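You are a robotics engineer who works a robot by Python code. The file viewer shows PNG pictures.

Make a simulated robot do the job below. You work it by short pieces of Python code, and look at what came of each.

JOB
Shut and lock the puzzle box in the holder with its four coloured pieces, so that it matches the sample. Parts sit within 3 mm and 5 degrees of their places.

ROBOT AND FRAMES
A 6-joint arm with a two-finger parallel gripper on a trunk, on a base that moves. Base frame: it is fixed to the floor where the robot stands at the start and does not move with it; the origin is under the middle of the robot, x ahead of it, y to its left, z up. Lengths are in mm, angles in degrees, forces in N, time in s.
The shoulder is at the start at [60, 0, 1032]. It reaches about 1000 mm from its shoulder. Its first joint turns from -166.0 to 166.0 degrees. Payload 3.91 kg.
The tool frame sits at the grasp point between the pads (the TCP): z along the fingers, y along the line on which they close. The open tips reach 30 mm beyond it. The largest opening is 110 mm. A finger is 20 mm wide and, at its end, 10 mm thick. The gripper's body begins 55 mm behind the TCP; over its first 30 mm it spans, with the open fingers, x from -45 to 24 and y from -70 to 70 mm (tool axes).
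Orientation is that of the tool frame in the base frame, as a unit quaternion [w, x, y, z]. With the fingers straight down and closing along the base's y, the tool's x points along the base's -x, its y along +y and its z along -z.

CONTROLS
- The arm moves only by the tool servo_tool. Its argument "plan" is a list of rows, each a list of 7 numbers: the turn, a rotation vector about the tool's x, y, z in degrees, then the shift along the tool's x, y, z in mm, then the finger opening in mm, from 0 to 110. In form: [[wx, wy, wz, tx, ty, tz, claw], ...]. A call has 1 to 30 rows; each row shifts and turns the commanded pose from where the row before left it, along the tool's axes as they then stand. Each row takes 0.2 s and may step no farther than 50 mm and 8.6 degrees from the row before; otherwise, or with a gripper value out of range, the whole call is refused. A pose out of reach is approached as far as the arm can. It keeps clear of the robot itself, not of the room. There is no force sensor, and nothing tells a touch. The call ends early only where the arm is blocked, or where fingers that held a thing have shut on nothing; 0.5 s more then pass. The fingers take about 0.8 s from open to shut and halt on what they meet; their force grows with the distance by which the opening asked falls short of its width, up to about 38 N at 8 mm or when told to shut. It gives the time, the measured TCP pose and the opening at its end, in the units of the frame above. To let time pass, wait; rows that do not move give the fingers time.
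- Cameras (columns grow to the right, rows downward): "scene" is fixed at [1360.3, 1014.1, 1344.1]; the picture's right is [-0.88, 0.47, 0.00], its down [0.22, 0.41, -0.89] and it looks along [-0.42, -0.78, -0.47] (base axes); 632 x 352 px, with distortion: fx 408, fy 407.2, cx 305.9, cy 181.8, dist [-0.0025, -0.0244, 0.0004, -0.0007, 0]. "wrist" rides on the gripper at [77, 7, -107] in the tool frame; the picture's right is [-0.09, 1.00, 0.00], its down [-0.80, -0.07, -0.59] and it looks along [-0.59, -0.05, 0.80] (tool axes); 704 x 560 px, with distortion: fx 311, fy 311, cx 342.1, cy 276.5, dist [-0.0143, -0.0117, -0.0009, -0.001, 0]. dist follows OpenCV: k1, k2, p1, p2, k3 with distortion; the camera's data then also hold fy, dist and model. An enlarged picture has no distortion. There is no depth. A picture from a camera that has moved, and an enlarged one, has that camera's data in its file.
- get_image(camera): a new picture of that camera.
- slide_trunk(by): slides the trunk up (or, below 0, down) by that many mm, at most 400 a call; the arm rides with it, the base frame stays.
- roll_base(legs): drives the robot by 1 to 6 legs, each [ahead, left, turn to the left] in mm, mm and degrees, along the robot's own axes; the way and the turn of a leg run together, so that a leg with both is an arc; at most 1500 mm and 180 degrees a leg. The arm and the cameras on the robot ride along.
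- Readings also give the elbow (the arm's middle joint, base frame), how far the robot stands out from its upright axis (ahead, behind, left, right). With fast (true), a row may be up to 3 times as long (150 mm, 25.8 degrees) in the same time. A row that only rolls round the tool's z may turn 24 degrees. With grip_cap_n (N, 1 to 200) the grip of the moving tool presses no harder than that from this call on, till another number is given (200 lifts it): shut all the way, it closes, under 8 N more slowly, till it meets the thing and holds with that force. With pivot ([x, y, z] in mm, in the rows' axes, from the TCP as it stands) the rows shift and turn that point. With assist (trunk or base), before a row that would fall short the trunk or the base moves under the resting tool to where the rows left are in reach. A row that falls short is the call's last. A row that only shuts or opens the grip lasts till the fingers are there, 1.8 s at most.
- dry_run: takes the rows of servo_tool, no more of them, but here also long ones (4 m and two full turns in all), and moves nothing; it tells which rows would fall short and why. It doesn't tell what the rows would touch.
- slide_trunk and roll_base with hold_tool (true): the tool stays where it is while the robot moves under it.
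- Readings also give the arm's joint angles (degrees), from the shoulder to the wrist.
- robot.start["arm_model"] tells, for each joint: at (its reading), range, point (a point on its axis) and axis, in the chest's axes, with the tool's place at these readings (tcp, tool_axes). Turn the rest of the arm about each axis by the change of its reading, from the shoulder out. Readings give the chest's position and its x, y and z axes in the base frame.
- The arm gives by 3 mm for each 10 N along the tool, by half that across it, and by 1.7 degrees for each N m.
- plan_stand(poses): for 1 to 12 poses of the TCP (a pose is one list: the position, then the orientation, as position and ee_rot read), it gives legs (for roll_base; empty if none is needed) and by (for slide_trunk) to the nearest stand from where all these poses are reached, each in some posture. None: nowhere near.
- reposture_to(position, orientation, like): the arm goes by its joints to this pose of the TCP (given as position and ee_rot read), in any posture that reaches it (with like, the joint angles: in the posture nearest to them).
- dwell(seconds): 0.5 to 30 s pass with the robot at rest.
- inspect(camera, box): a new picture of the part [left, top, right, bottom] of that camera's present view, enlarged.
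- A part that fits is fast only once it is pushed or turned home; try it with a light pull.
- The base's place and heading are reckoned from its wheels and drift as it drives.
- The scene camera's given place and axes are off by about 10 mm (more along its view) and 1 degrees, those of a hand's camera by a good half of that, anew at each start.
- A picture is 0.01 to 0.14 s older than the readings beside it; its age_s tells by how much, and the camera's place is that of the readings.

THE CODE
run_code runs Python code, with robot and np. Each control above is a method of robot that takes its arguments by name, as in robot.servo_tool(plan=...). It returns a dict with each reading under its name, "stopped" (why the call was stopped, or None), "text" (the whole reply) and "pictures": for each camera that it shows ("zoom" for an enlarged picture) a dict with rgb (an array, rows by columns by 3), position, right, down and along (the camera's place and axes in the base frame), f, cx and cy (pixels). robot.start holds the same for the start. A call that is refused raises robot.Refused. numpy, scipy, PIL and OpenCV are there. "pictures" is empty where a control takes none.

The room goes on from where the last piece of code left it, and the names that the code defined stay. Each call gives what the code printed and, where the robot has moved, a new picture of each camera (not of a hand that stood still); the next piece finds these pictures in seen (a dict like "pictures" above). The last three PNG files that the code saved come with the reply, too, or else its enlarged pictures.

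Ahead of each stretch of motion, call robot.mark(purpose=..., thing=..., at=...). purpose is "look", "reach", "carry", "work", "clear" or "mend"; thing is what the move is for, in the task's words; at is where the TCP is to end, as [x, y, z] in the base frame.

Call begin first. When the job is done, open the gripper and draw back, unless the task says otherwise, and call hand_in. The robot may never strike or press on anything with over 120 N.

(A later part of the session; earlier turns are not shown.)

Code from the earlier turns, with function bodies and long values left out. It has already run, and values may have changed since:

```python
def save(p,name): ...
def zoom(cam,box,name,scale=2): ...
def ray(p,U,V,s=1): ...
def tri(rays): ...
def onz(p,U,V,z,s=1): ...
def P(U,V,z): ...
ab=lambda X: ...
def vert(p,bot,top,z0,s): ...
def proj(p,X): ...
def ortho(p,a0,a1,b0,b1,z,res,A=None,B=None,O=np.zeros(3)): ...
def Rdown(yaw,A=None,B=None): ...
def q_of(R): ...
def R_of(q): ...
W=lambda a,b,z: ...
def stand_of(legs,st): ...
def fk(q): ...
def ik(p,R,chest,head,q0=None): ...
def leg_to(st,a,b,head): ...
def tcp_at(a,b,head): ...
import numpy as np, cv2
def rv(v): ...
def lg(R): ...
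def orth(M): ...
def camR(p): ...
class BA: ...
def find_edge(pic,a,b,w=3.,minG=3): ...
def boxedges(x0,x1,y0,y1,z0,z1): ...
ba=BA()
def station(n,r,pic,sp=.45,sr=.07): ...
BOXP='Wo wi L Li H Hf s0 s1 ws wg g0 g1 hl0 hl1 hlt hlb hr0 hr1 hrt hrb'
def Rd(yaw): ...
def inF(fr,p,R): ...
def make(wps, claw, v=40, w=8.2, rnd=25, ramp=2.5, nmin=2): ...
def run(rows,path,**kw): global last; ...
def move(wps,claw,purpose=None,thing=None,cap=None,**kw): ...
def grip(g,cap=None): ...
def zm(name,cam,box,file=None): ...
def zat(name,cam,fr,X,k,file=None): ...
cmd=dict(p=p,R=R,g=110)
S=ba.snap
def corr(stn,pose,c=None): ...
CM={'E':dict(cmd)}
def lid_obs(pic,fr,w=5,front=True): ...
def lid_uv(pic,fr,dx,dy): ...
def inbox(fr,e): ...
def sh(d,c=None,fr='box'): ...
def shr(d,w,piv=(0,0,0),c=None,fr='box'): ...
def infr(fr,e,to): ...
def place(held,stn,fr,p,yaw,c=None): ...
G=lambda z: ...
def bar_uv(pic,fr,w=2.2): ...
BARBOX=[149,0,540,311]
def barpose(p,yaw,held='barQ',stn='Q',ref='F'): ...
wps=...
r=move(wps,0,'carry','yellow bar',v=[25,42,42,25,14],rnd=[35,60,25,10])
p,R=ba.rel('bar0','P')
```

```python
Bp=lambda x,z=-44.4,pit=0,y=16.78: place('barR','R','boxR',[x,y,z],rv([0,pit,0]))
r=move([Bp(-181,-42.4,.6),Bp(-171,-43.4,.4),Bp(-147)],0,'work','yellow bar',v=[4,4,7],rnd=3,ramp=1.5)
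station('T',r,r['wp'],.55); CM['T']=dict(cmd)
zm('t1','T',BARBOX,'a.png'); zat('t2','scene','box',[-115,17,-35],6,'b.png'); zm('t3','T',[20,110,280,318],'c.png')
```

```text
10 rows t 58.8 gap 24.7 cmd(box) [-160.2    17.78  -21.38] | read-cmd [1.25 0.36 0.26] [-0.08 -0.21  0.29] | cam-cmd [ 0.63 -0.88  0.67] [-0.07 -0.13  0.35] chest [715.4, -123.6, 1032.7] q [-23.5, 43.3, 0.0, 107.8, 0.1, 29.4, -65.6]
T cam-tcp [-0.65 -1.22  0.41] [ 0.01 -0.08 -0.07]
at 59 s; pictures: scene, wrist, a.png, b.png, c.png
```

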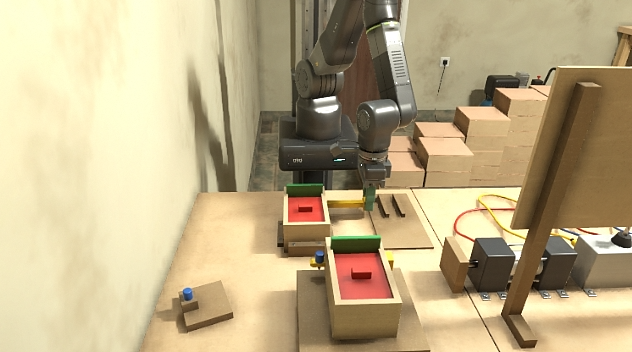

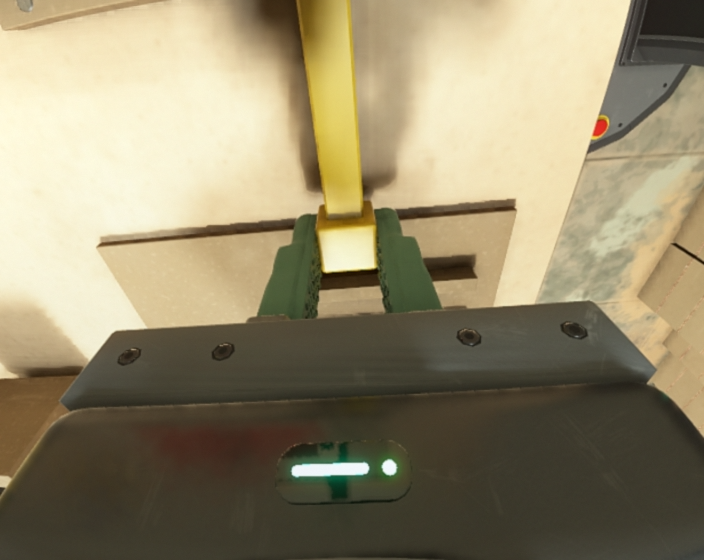

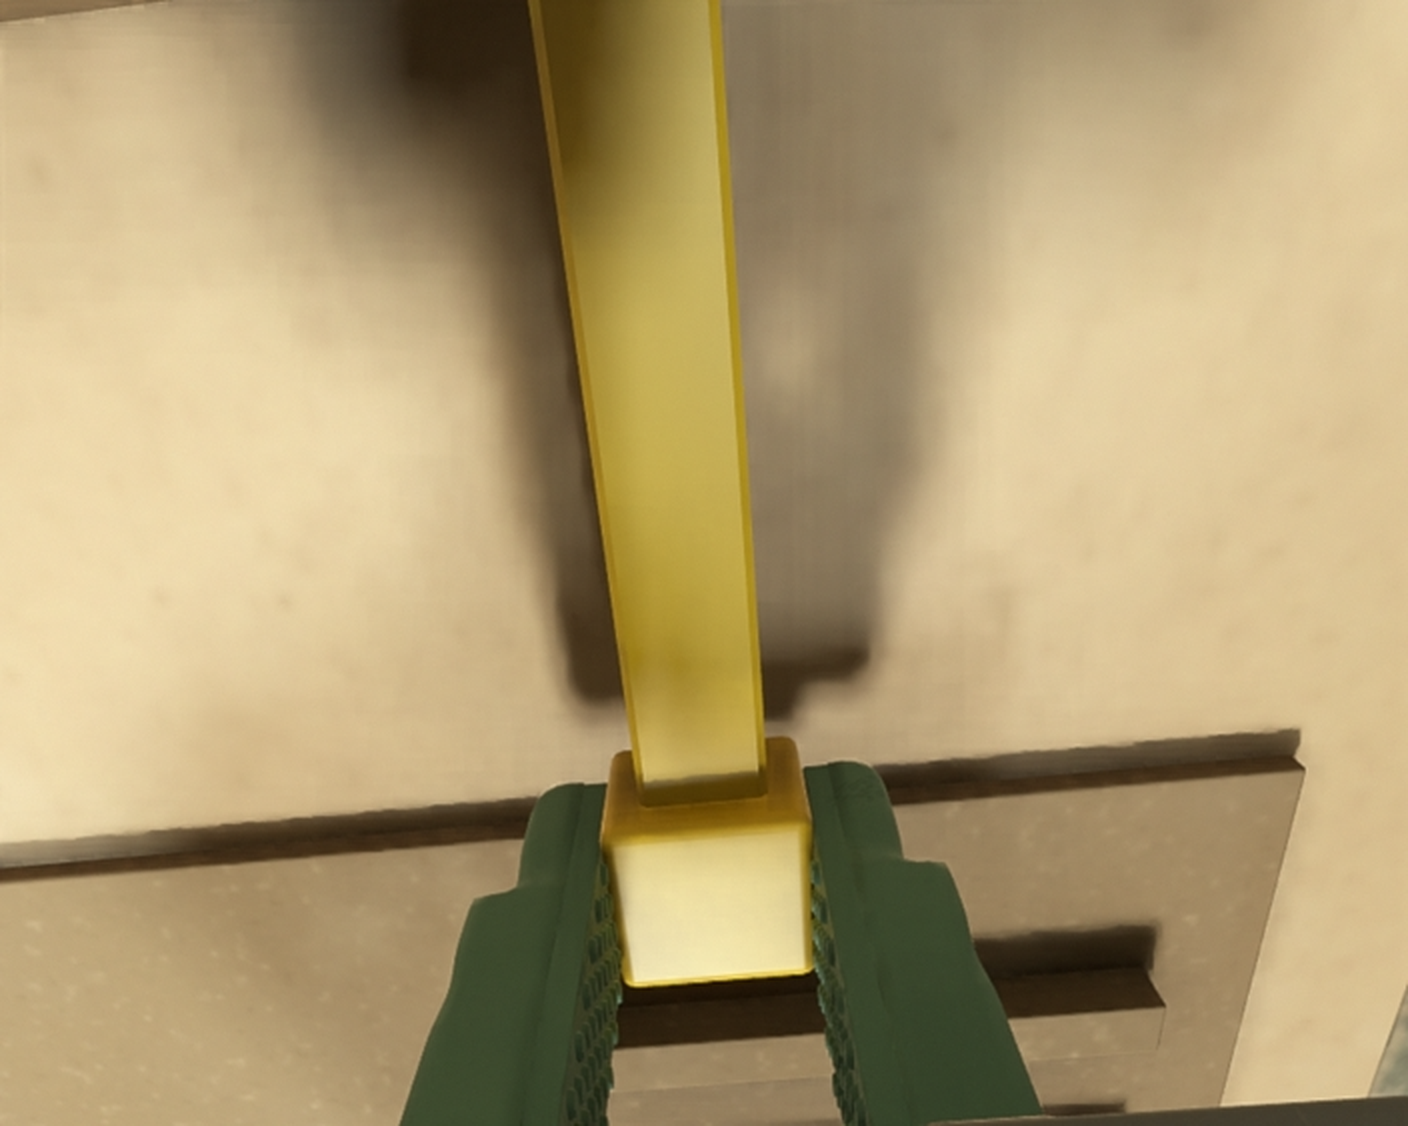

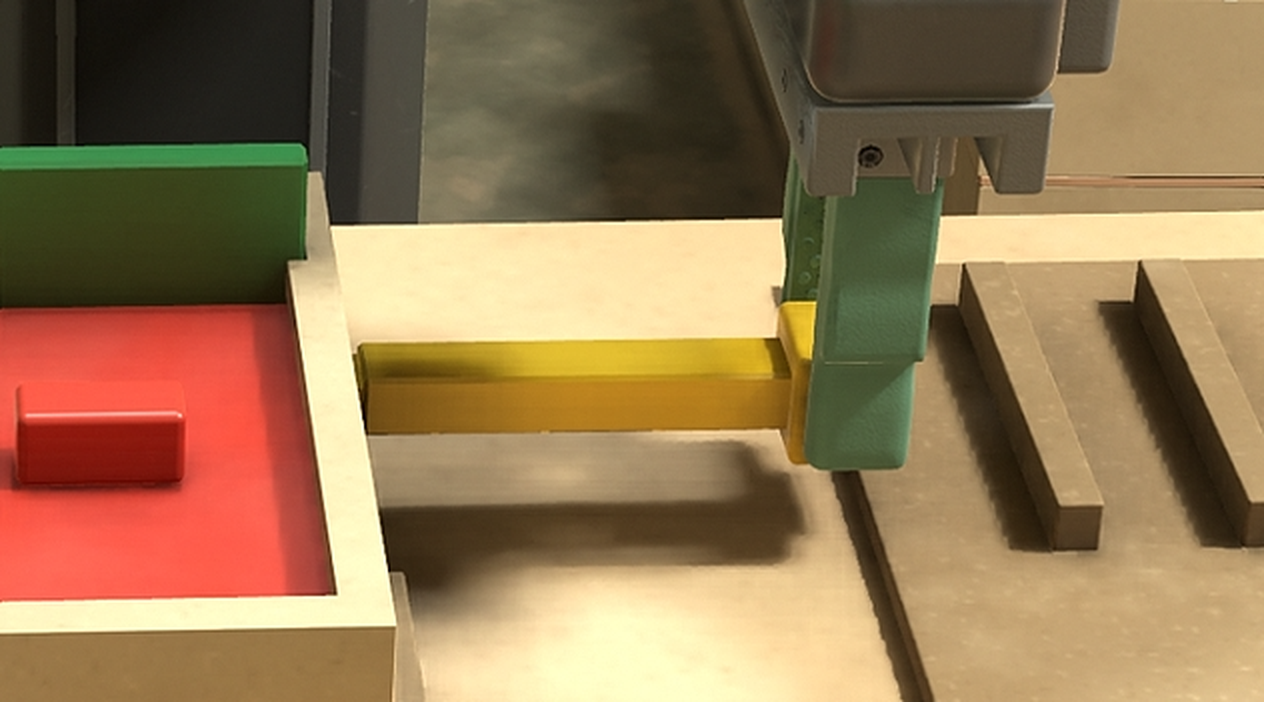

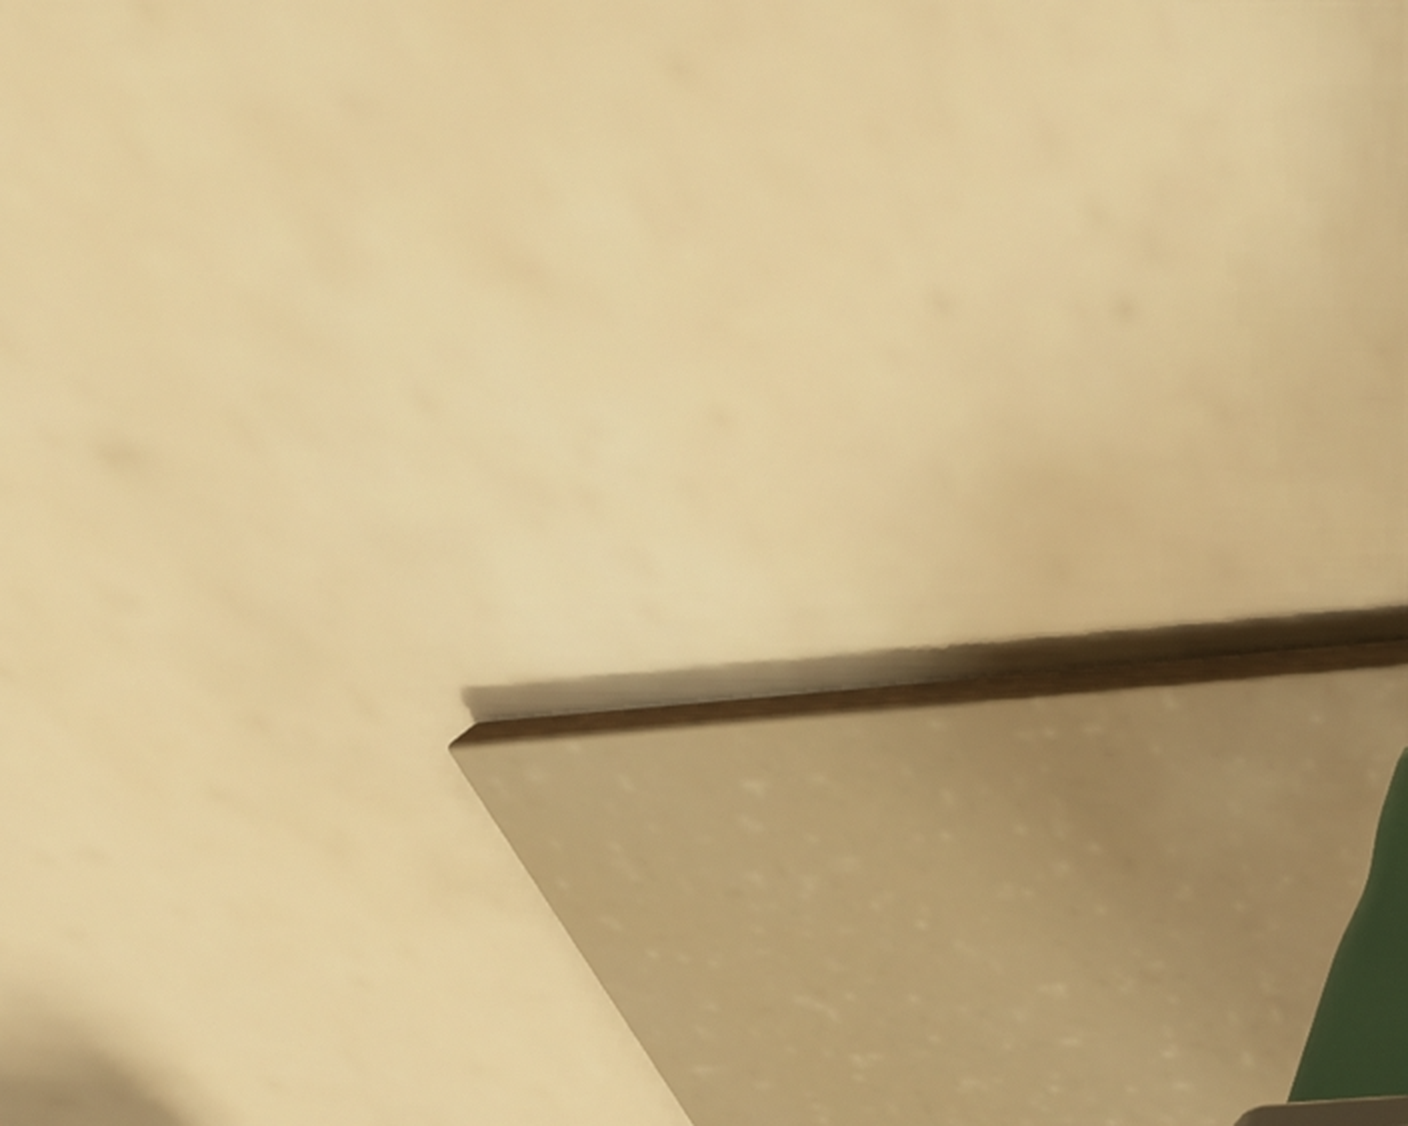

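```python
p,R=ba.rel('barR','R'); ba.frame('barT',p,R,.1,.08,'T')
print(bar_uv(t1,'barT',2.5))
S(t2,'barT','[(0,bc-bw,bh),(bs,bc-bw,bh)]',uv=[(365,344),(778,338)],w=2.5)
S(t2,'barT','[(0,bw-bc,-bh),(bs,bw-bc,-bh)]',uv=[(372,435),(785,429)],w=2.5)
ba.pts(t1,'tray',{'(tw,-tl,0)':(1305,768)}); ba.pts(t3,'tray',{'(tw,tl,0)':(447,748)})
S(t3,'tray','[(tw,tl,0),(-tw,tl,0)]',uv=[(447,748),(692,1123)],w=2,sig=.8)
S(t1,'tray','[(tw,-tl,0),(-tw,-tl,0)]',uv=[(1305,768),(1223,1103)],w=2,sig=.8)
S(t1,'tray','[(tw,-tl,0),(tw,tl,0)]',uv=[(5,882),(520,838)],w=2,sig=.8)
ba.solve(); ba.showf('barT','boxR'); ba.showf('T','box')
print(infr('barT','[(0,0,0),(bs,0,0),(128,0,0)]','boxR'))
```

```text
[array([[363.84,  75.48],
       [377.94, 305.88]]), array([[274.01,  75.49],
       [305.86, 305.82]]), array([[331.76, 492.06],
       [388.08, 487.55]])]
rms 0.57 n 838
  out d1 box (-wi,Li,-Hf) [ 2.9 -1.2]
barT in boxR [-146.88   16.5   -43.06] ypr [ 0.25 -0.27 -0.09] delta [-0.   -0.   -0.01  0.    0.   -0.02] sd [0.09 0.07 0.09 0.08 0.07 0.06]
T in box [-159.95   17.48  -21.03] ypr [ -0.28  -0.18 179.47] delta [-0.63  0.04  0.08 -0.01 -0.    0.01] sd [0.27 0.26 0.23 0.06 0.06 0.06]
[[-146.88   16.5   -43.06]
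 [ -57.53   16.89  -42.64]
 [ -18.88   17.06  -42.46]]
at 59 s; pictures: none, as the robot has not moved
```

```python
def Bp(stn,x,z=-44.4,pit=0,y=16.78,yaw=0): return place('bar'+stn,stn,'boxR',[x,y,z],rv([0,pit,yaw]))
r=move([Bp('T',-141.5)],0,'work','yellow bar',v=3,ramp=1.2)
def bar_measure(n,r,prev):
    station(n,r,r['wp'],.55); CM[n]=dict(cmd)
    a=zm(n.lower()+'1',n,BARBOX,'a.png'); b=zat(n.lower()+'2','scene','box',[-115,17,-35],6,'b.png'); c=zm(n.lower()+'3',n,[20,110,280,318])
    p,R=ba.rel('bar'+prev,prev); ba.frame('bar'+n,p,R,.1,.08,n)
    print(np.array(bar_uv(a,'bar'+n,2.5)).ravel())
    return a,b,c
a,b,c=bar_measure('U',r,'T')
ba.draw(u3,[('tray',['[(-tw,tl,0),(tw,tl,0),(tw,0,0)]'],(255,0,0))],'c.png')
```

```text
3 rows t 59.7 gap 24.7 cmd(box) [-154.78   18.07  -22.69] | read-cmd [-0.65 -0.55 -0.56] [-0.19  0.1   0.17] | cam-cmd [-1.09 -0.61  1.32] [-0.29  0.18  0.09] chest [715.3, -123.6, 1032.7] q [-22.6, 43.5, 0.0, 107.9, 1.0, 28.9, -66.8]
U cam-tcp [-0.44 -0.05  1.87] [-0.1  -0.07  0.09]
[363.93  75.48 377.98 305.88 274.08  75.48 305.87 305.82 331.75 491.91 388.08 487.49]
at 60 s; pictures: scene, wrist, a.png, b.png, c.png
```

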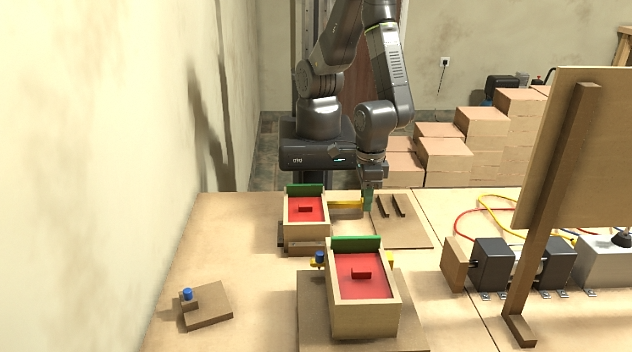

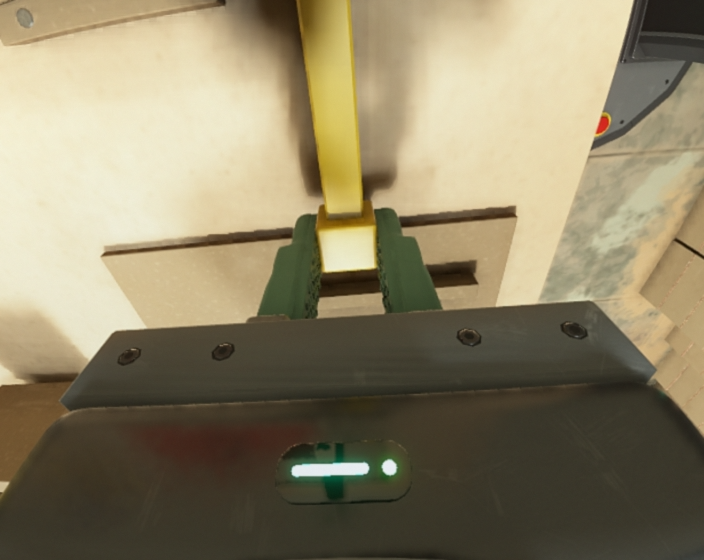

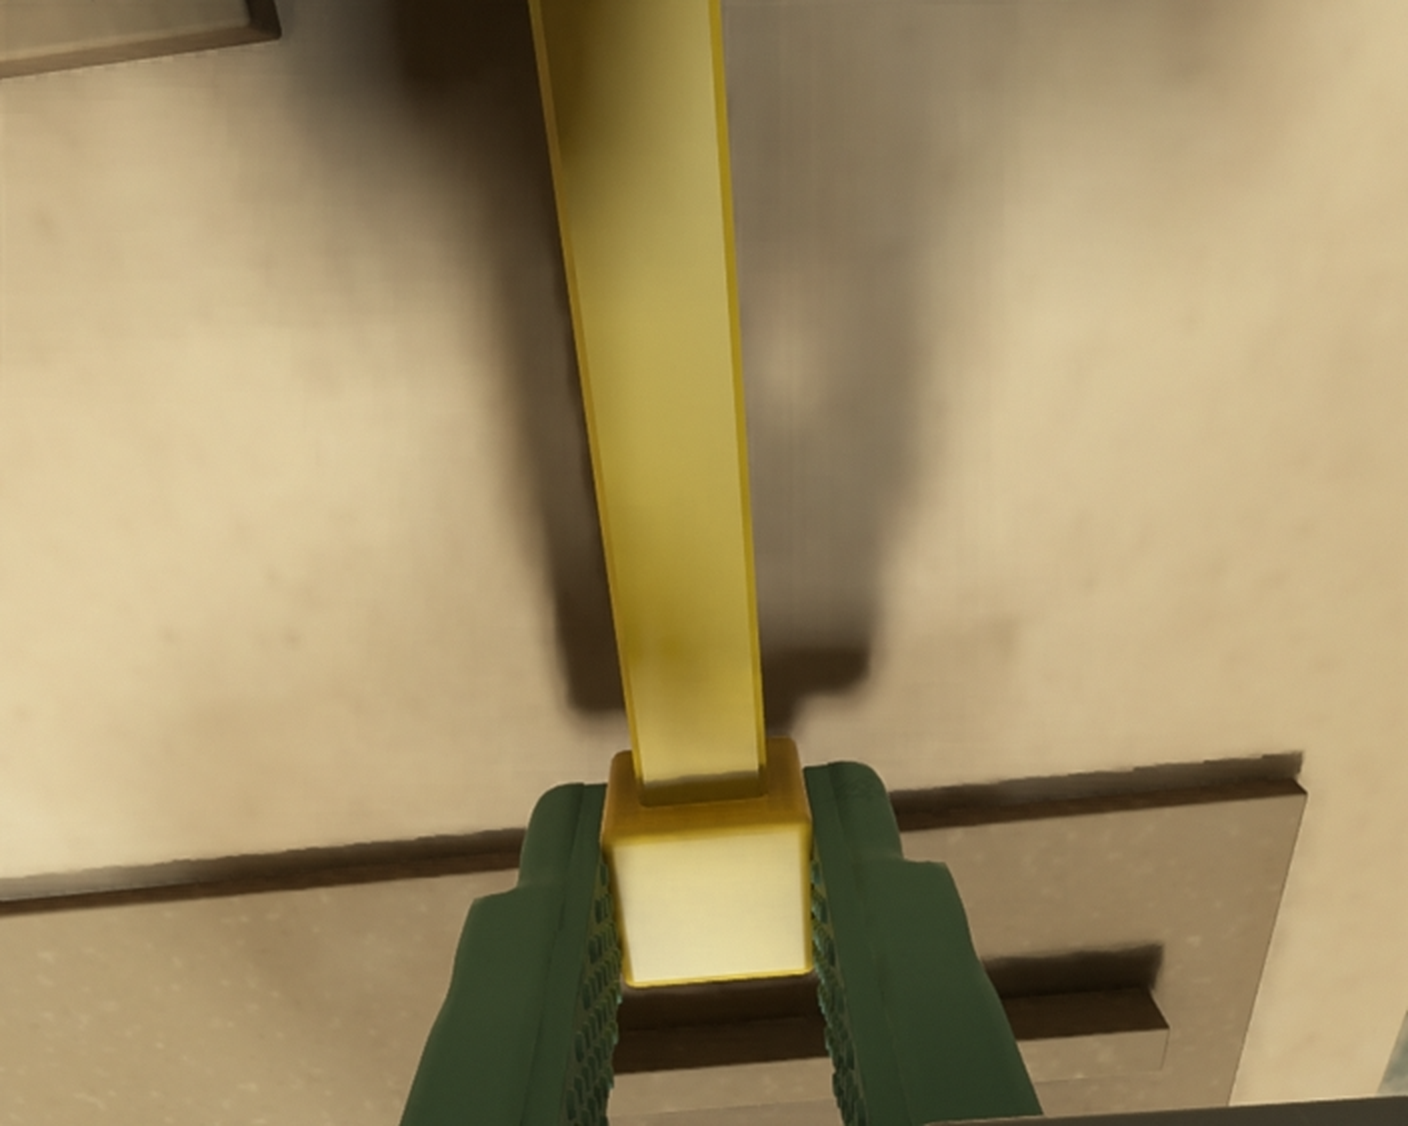

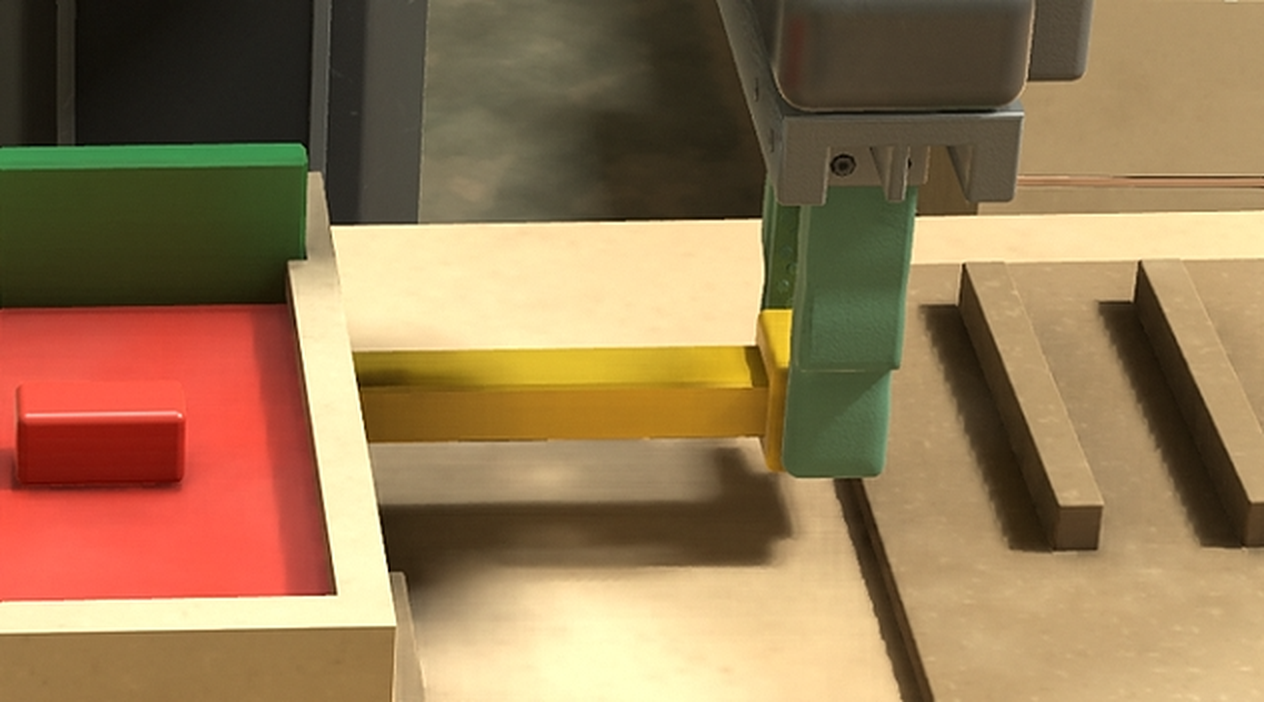

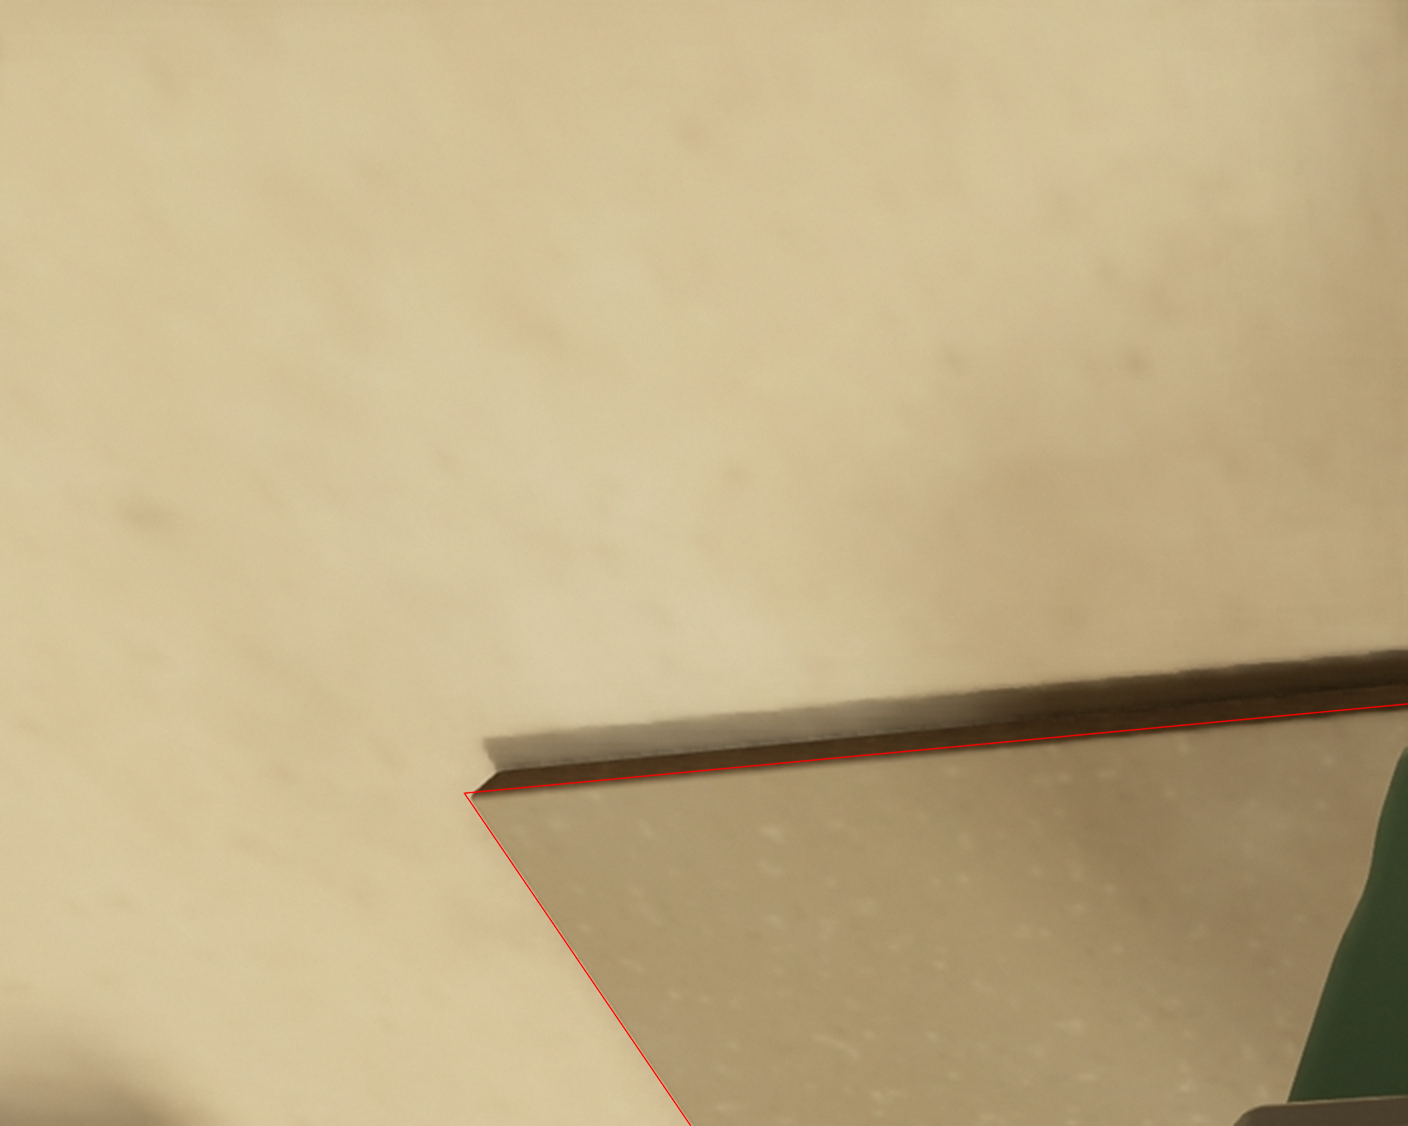

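```python
S(u2,'barU','[(0,bc-bw,bh),(bs,bc-bw,bh)]',uv=[(358,352),(756,346)],w=2.5)
S(u2,'barU','[(0,bw-bc,-bh),(bs,bw-bc,-bh)]',uv=[(372,443),(762,436)],w=2.5)
ba.pts(u1,'tray',{'(tw,-tl,0)':(1308,793)}); ba.pts(u3,'tray',{'(tw,tl,0)':(470,798)})
S(u3,'tray','[(tw,tl,0),(-tw,tl,0)]',uv=[(470,798),(691,1123)],w=2.5,sig=.8)
S(u1,'tray','[(tw,-tl,0),(-tw,-tl,0)]',uv=[(1308,793),(1232,1103)],w=2,sig=.8)
S(u1,'tray','[(tw,-tl,0),(tw,tl,0)]',uv=[(5,916),(518,868)],w=2,sig=.8)
ba.solve(it=5); ba.showf('barU','boxR'); ba.showf('U','box')
print(infr('barU','[(0,0,0),(bs,0,0),(128,0,0)]','boxR'))
```

```text
rms 0.56 n 858
  out d1 box (-wi,Li,-Hf) [ 2.8 -1.2]
barU in boxR [-142.41   16.83  -44.67] ypr [-0.27  0.24 -0.18] delta [ 0.    0.    0.01 -0.   -0.02 -0.02] sd [0.09 0.06 0.09 0.08 0.07 0.06]
U in box [-155.28   17.94  -22.53] ypr [ -0.78   0.35 179.38] delta [ 0.33 -0.41  0.2   0.01  0.03  0.04] sd [0.26 0.25 0.22 0.06 0.06 0.06]
[[-142.41   16.83  -44.67]
 [ -53.04   16.41  -45.05]
 [ -14.41   16.22  -45.22]]
at 60 s; pictures: none, as the robot has not moved
```

```python
r=move([Bp('U',-140,-44.5,.1,16.85,-.12),Bp('U',-127,-44.5,.1,16.85,-.12)],0,'work','yellow bar',v=[2,3],rnd=.5,ramp=1.2)
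a,b,c=bar_measure('V',r,'U'); ba.showf('barV','boxR')
```

```text
6 rows t 61.2 gap 24.7 cmd(box) [-139.4    18.    -22.56] | read-cmd [ 0.14 -0.28 -0.2 ] [-0.01 -0.26 -0.09] | cam-cmd [ 0.17 -0.87 -0.36] [-0.08 -0.26 -0.03] chest [715.4, -123.6, 1032.7] q [-20.8, 43.3, 0.0, 108.8, -0.1, 28.0, -67.7]
V cam-tcp [ 0.02 -0.6  -0.16] [-0.07 -0.   -0.06]
[364.43  75.45 378.18 305.87 274.48  75.42 306.04 305.79 331.13 491.85 388.68 487.34]
barV in boxR [-126.17   16.5   -44.87] ypr [-0.24 -0.28  0.2 ] delta [0. 0. 0. 0. 0. 0.] sd [0 0 0 0 0 0]
at 61 s; pictures: scene, wrist, a.png, b.png
```

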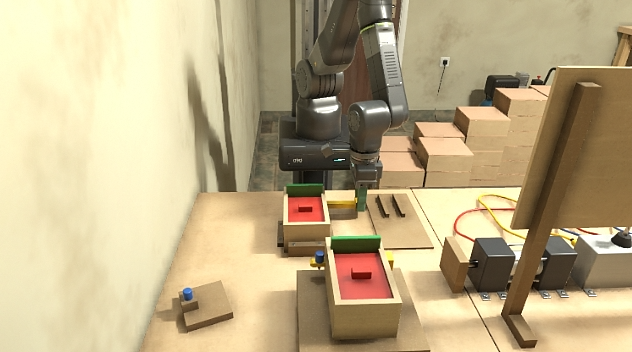

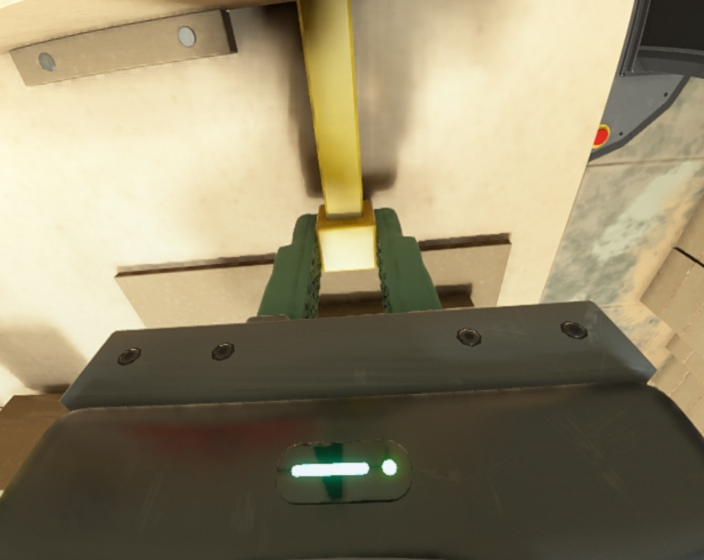

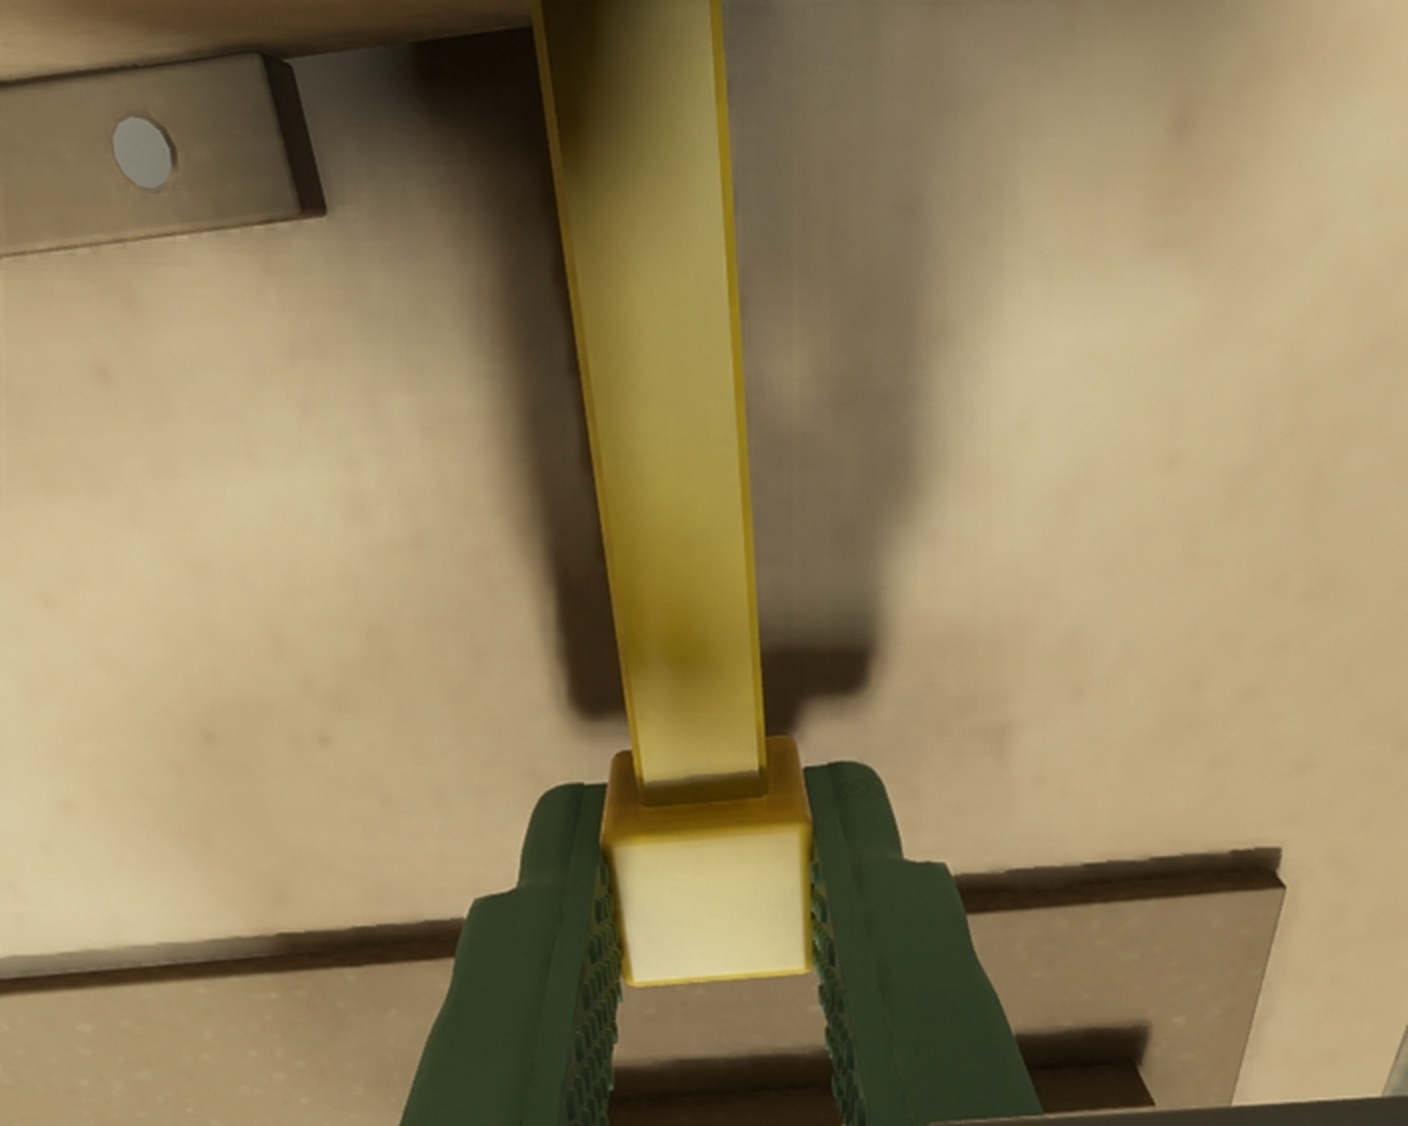

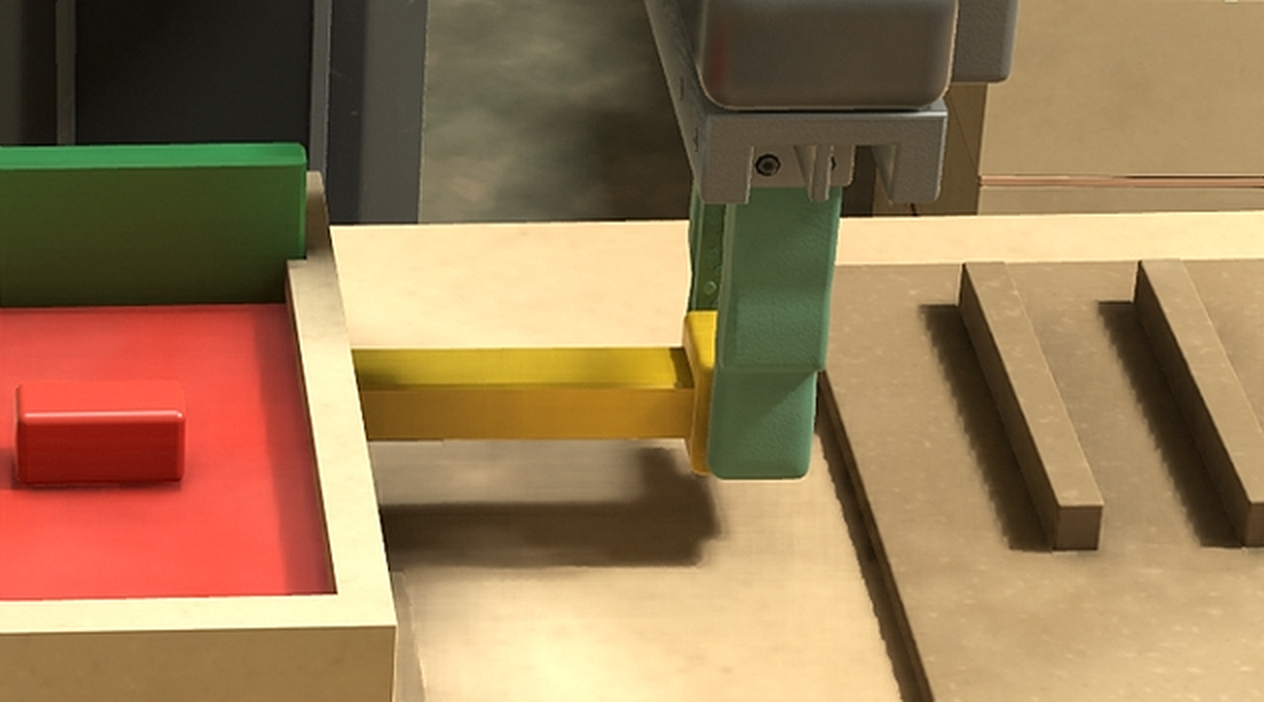

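```python
BL=lambda x: Bp('U',x,-44.35,.2,16.85,-.05)
r=move([BL(-93),BL(-77)],0,'work','yellow bar',v=[9,3.5],rnd=.5,ramp=1.3)
station('X',r,r['wp'],.55); CM['X']=dict(cmd)
zm('x1','X',BARBOX,'a.png'); zat('x2','scene','box',[-10,17,-25],6,'b.png')
```

```text
9 rows t 63.3 gap 24.7 cmd(box) [-89.36  17.89 -22.39] | read-cmd [-1.56  0.49  0.53] [0.02 0.   0.06] | cam-cmd [-0.94 -1.25  0.53] [0.04 0.04 0.1 ] chest [715.6, -123.6, 1032.7] q [-13.5, 42.8, 0.0, 110.0, 0.5, 27.2, -75.7]
X cam-tcp [ 0.58 -1.75 -0.01] [ 0.02 -0.04 -0.04]
at 63 s; pictures: scene, wrist, a.png, b.png
```

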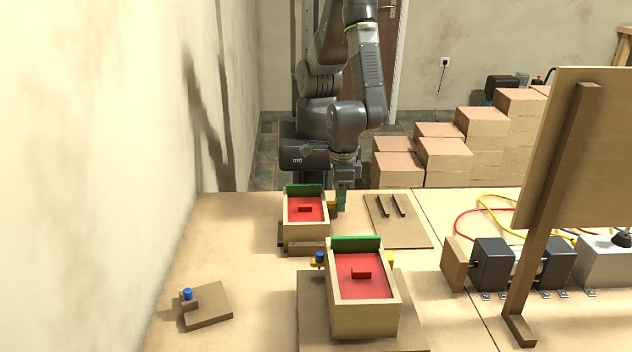

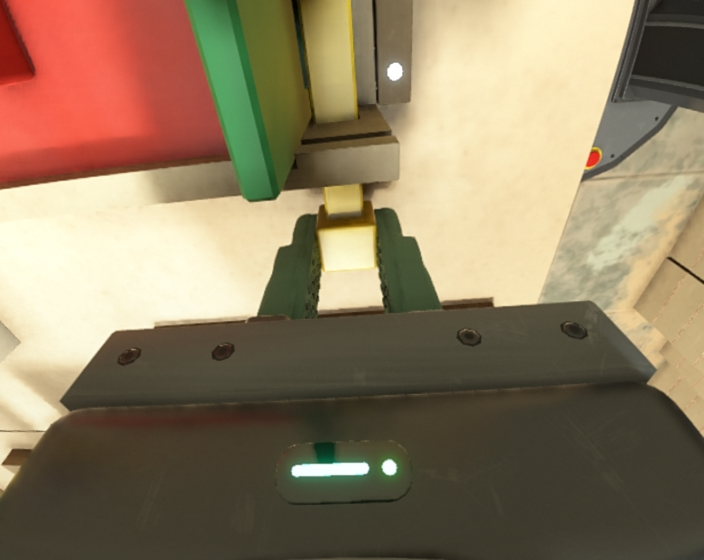

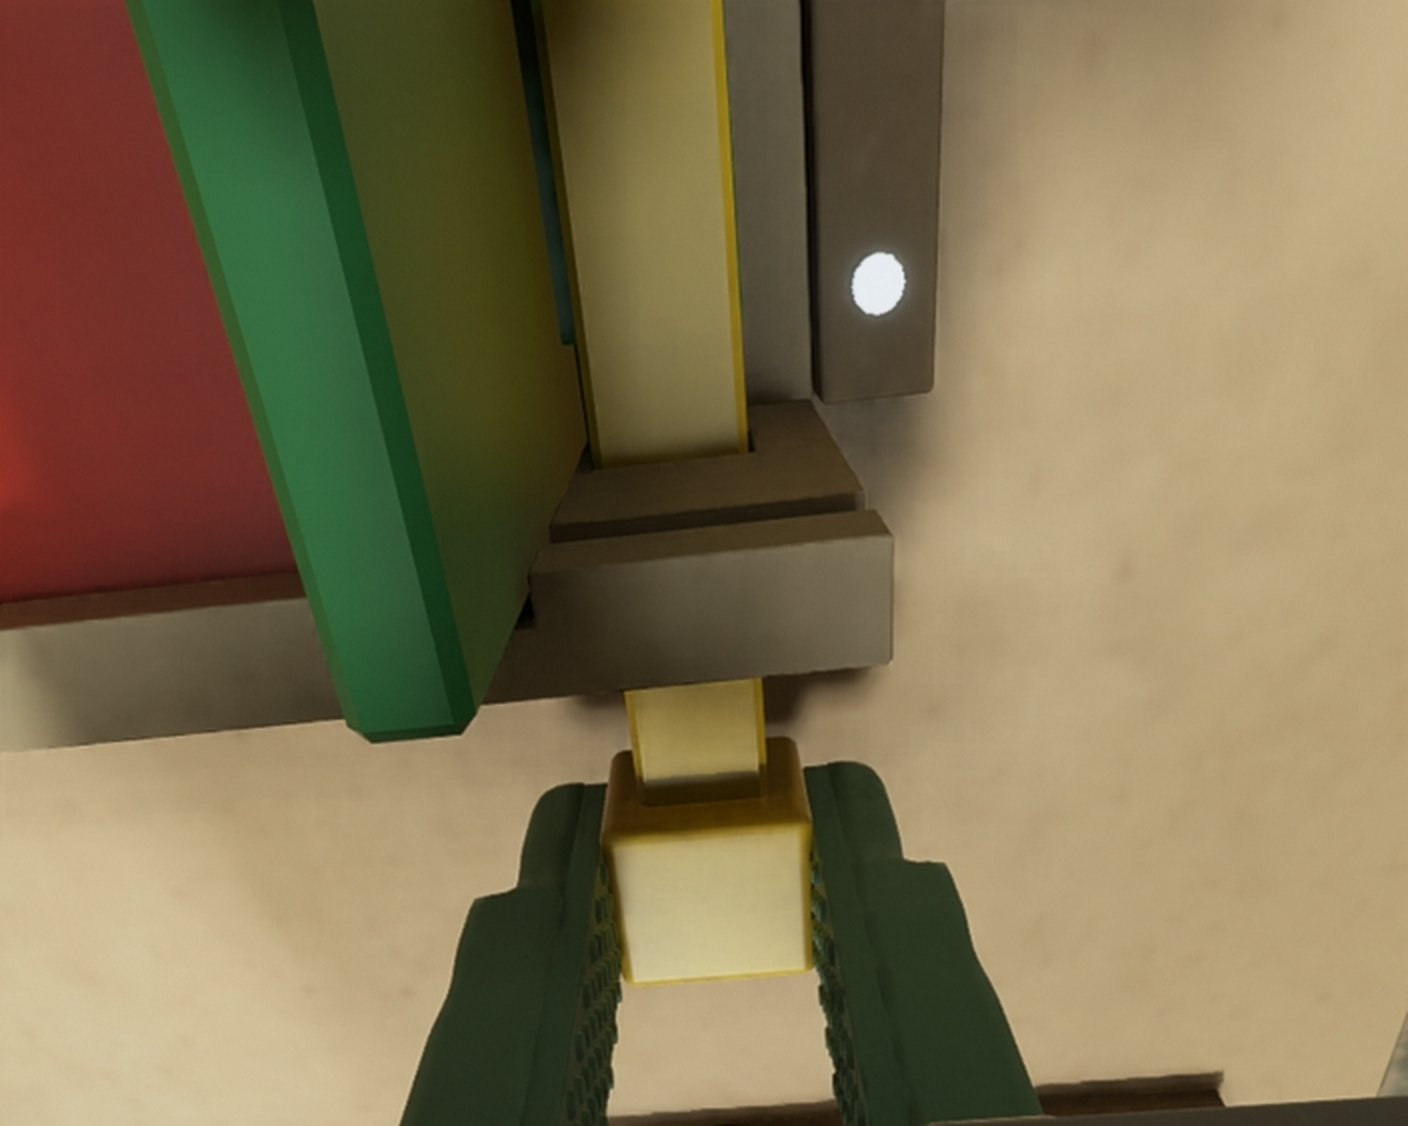

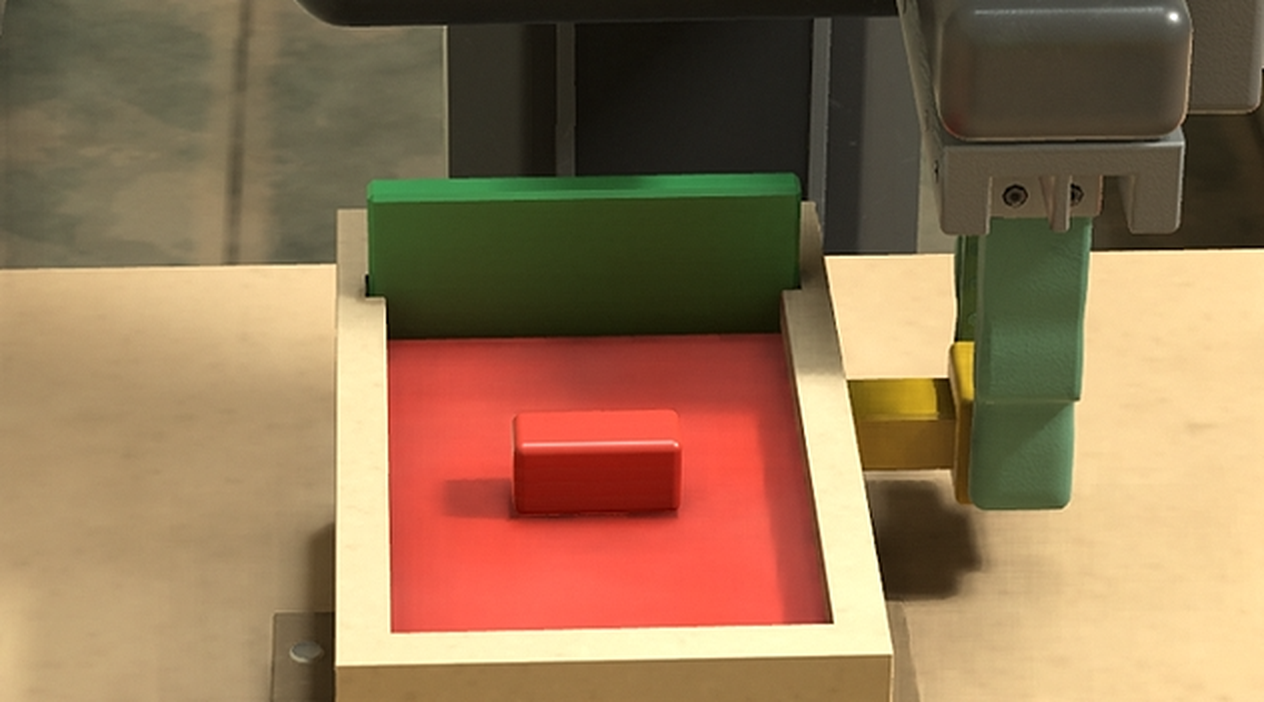

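```python
ba.frame('boxX',[0,0,0],np.eye(3),[.6,.3,.02],[.01,.01,.3],'boxR')
p,R=ba.rel('barU','U'); ba.frame('barX',p,R,.15,[.1,.3,.1],'X'); print(np.array(bar_uv(x1,'barX',2.5)[2]).ravel())
ba.obs=[o for o in ba.obs if not(o.get('pic') is x1 and 'bs' in o['e'])]
ba.pts(x1,'boxX',{'(-wi,0,0)':(894,534),'(-Wo,0,0)':(892,663),'(-wi,0,-Hf)':(811,400),'(-wi,hl0,-hlt)':(755,452),'(-ws,s0,0)':(536,627),'(-wi,0,-g0)':(875,509)})
ba.pts(x2,'boxX',{'(Wo,0,0)':(338,210),'(ws,s1,0)':(365,297),'(wi,s1,0)':(385,297),'(-wi,s1,0)':(783,291),'(Wo,L,0)':(335,667),'(-Wo,L,0)':(892,654),'(wi,Li,0)':(391,633),'(-wi,Li,0)':(834,624)},sig=.6)
ba.solve(it=5); ba.showf('boxX','box'); ba.showf('barX','boxX')
xj=ba.rel('barX','boxX')[0][0]
assert -80<xj<-75
d=-49.73-xj+1.3
r=move([sh([d-6,0,0]),sh([d,0,0])],0,'work','yellow bar',v=[7,3],rnd=.5,ramp=1.3)
station('Y',r,r['wp'],.55); CM['Y']=dict(cmd)
zm('y1','Y',BARBOX,'a.png'); zat('y2','scene','box',[-10,17,-25],6,'b.png')
```

```text
no edge x1 [(.25-HL,-HW,HZ-.65),(.25-HL,HW,HZ-.65)]
[None]
rms 0.56 n 892
  out d1 box (-wi,Li,-Hf) [ 2.8 -1.2]
boxX in box [ 0.62  0.59 -0.01] ypr [ 0.08  0.   -0.  ] delta [ 1.1   0.   -0.    0.   -0.    0.17] sd [0.17 0.17 0.02 0.01 0.01 0.08]
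barX in boxX [-78.79  17.36 -44.54] ypr [-0.24  0.14  0.27] delta [0. 0. 0. 0. 0. 0.] sd [0.15 0.15 0.15 0.1  0.3  0.1 ]
6 rows t 64.8 gap 24.7 cmd(box) [-59.01  17.92 -22.43] | read-cmd [-2.74 -0.14 -0.27] [-0.01  0.12  0.2 ] | cam-cmd [-2.37 -0.93  1.38] [0.02 0.16 0.21] chest [714.8, -123.3, 1032.7] q [-9.0, 42.7, 0.0, 110.2, 0.8, 27.2, -80.5]
Y cam-tcp [ 0.35 -0.8   1.65] [ 0.03 -0.04 -0.  ]
at 65 s; pictures: scene, wrist, a.png, b.png
```

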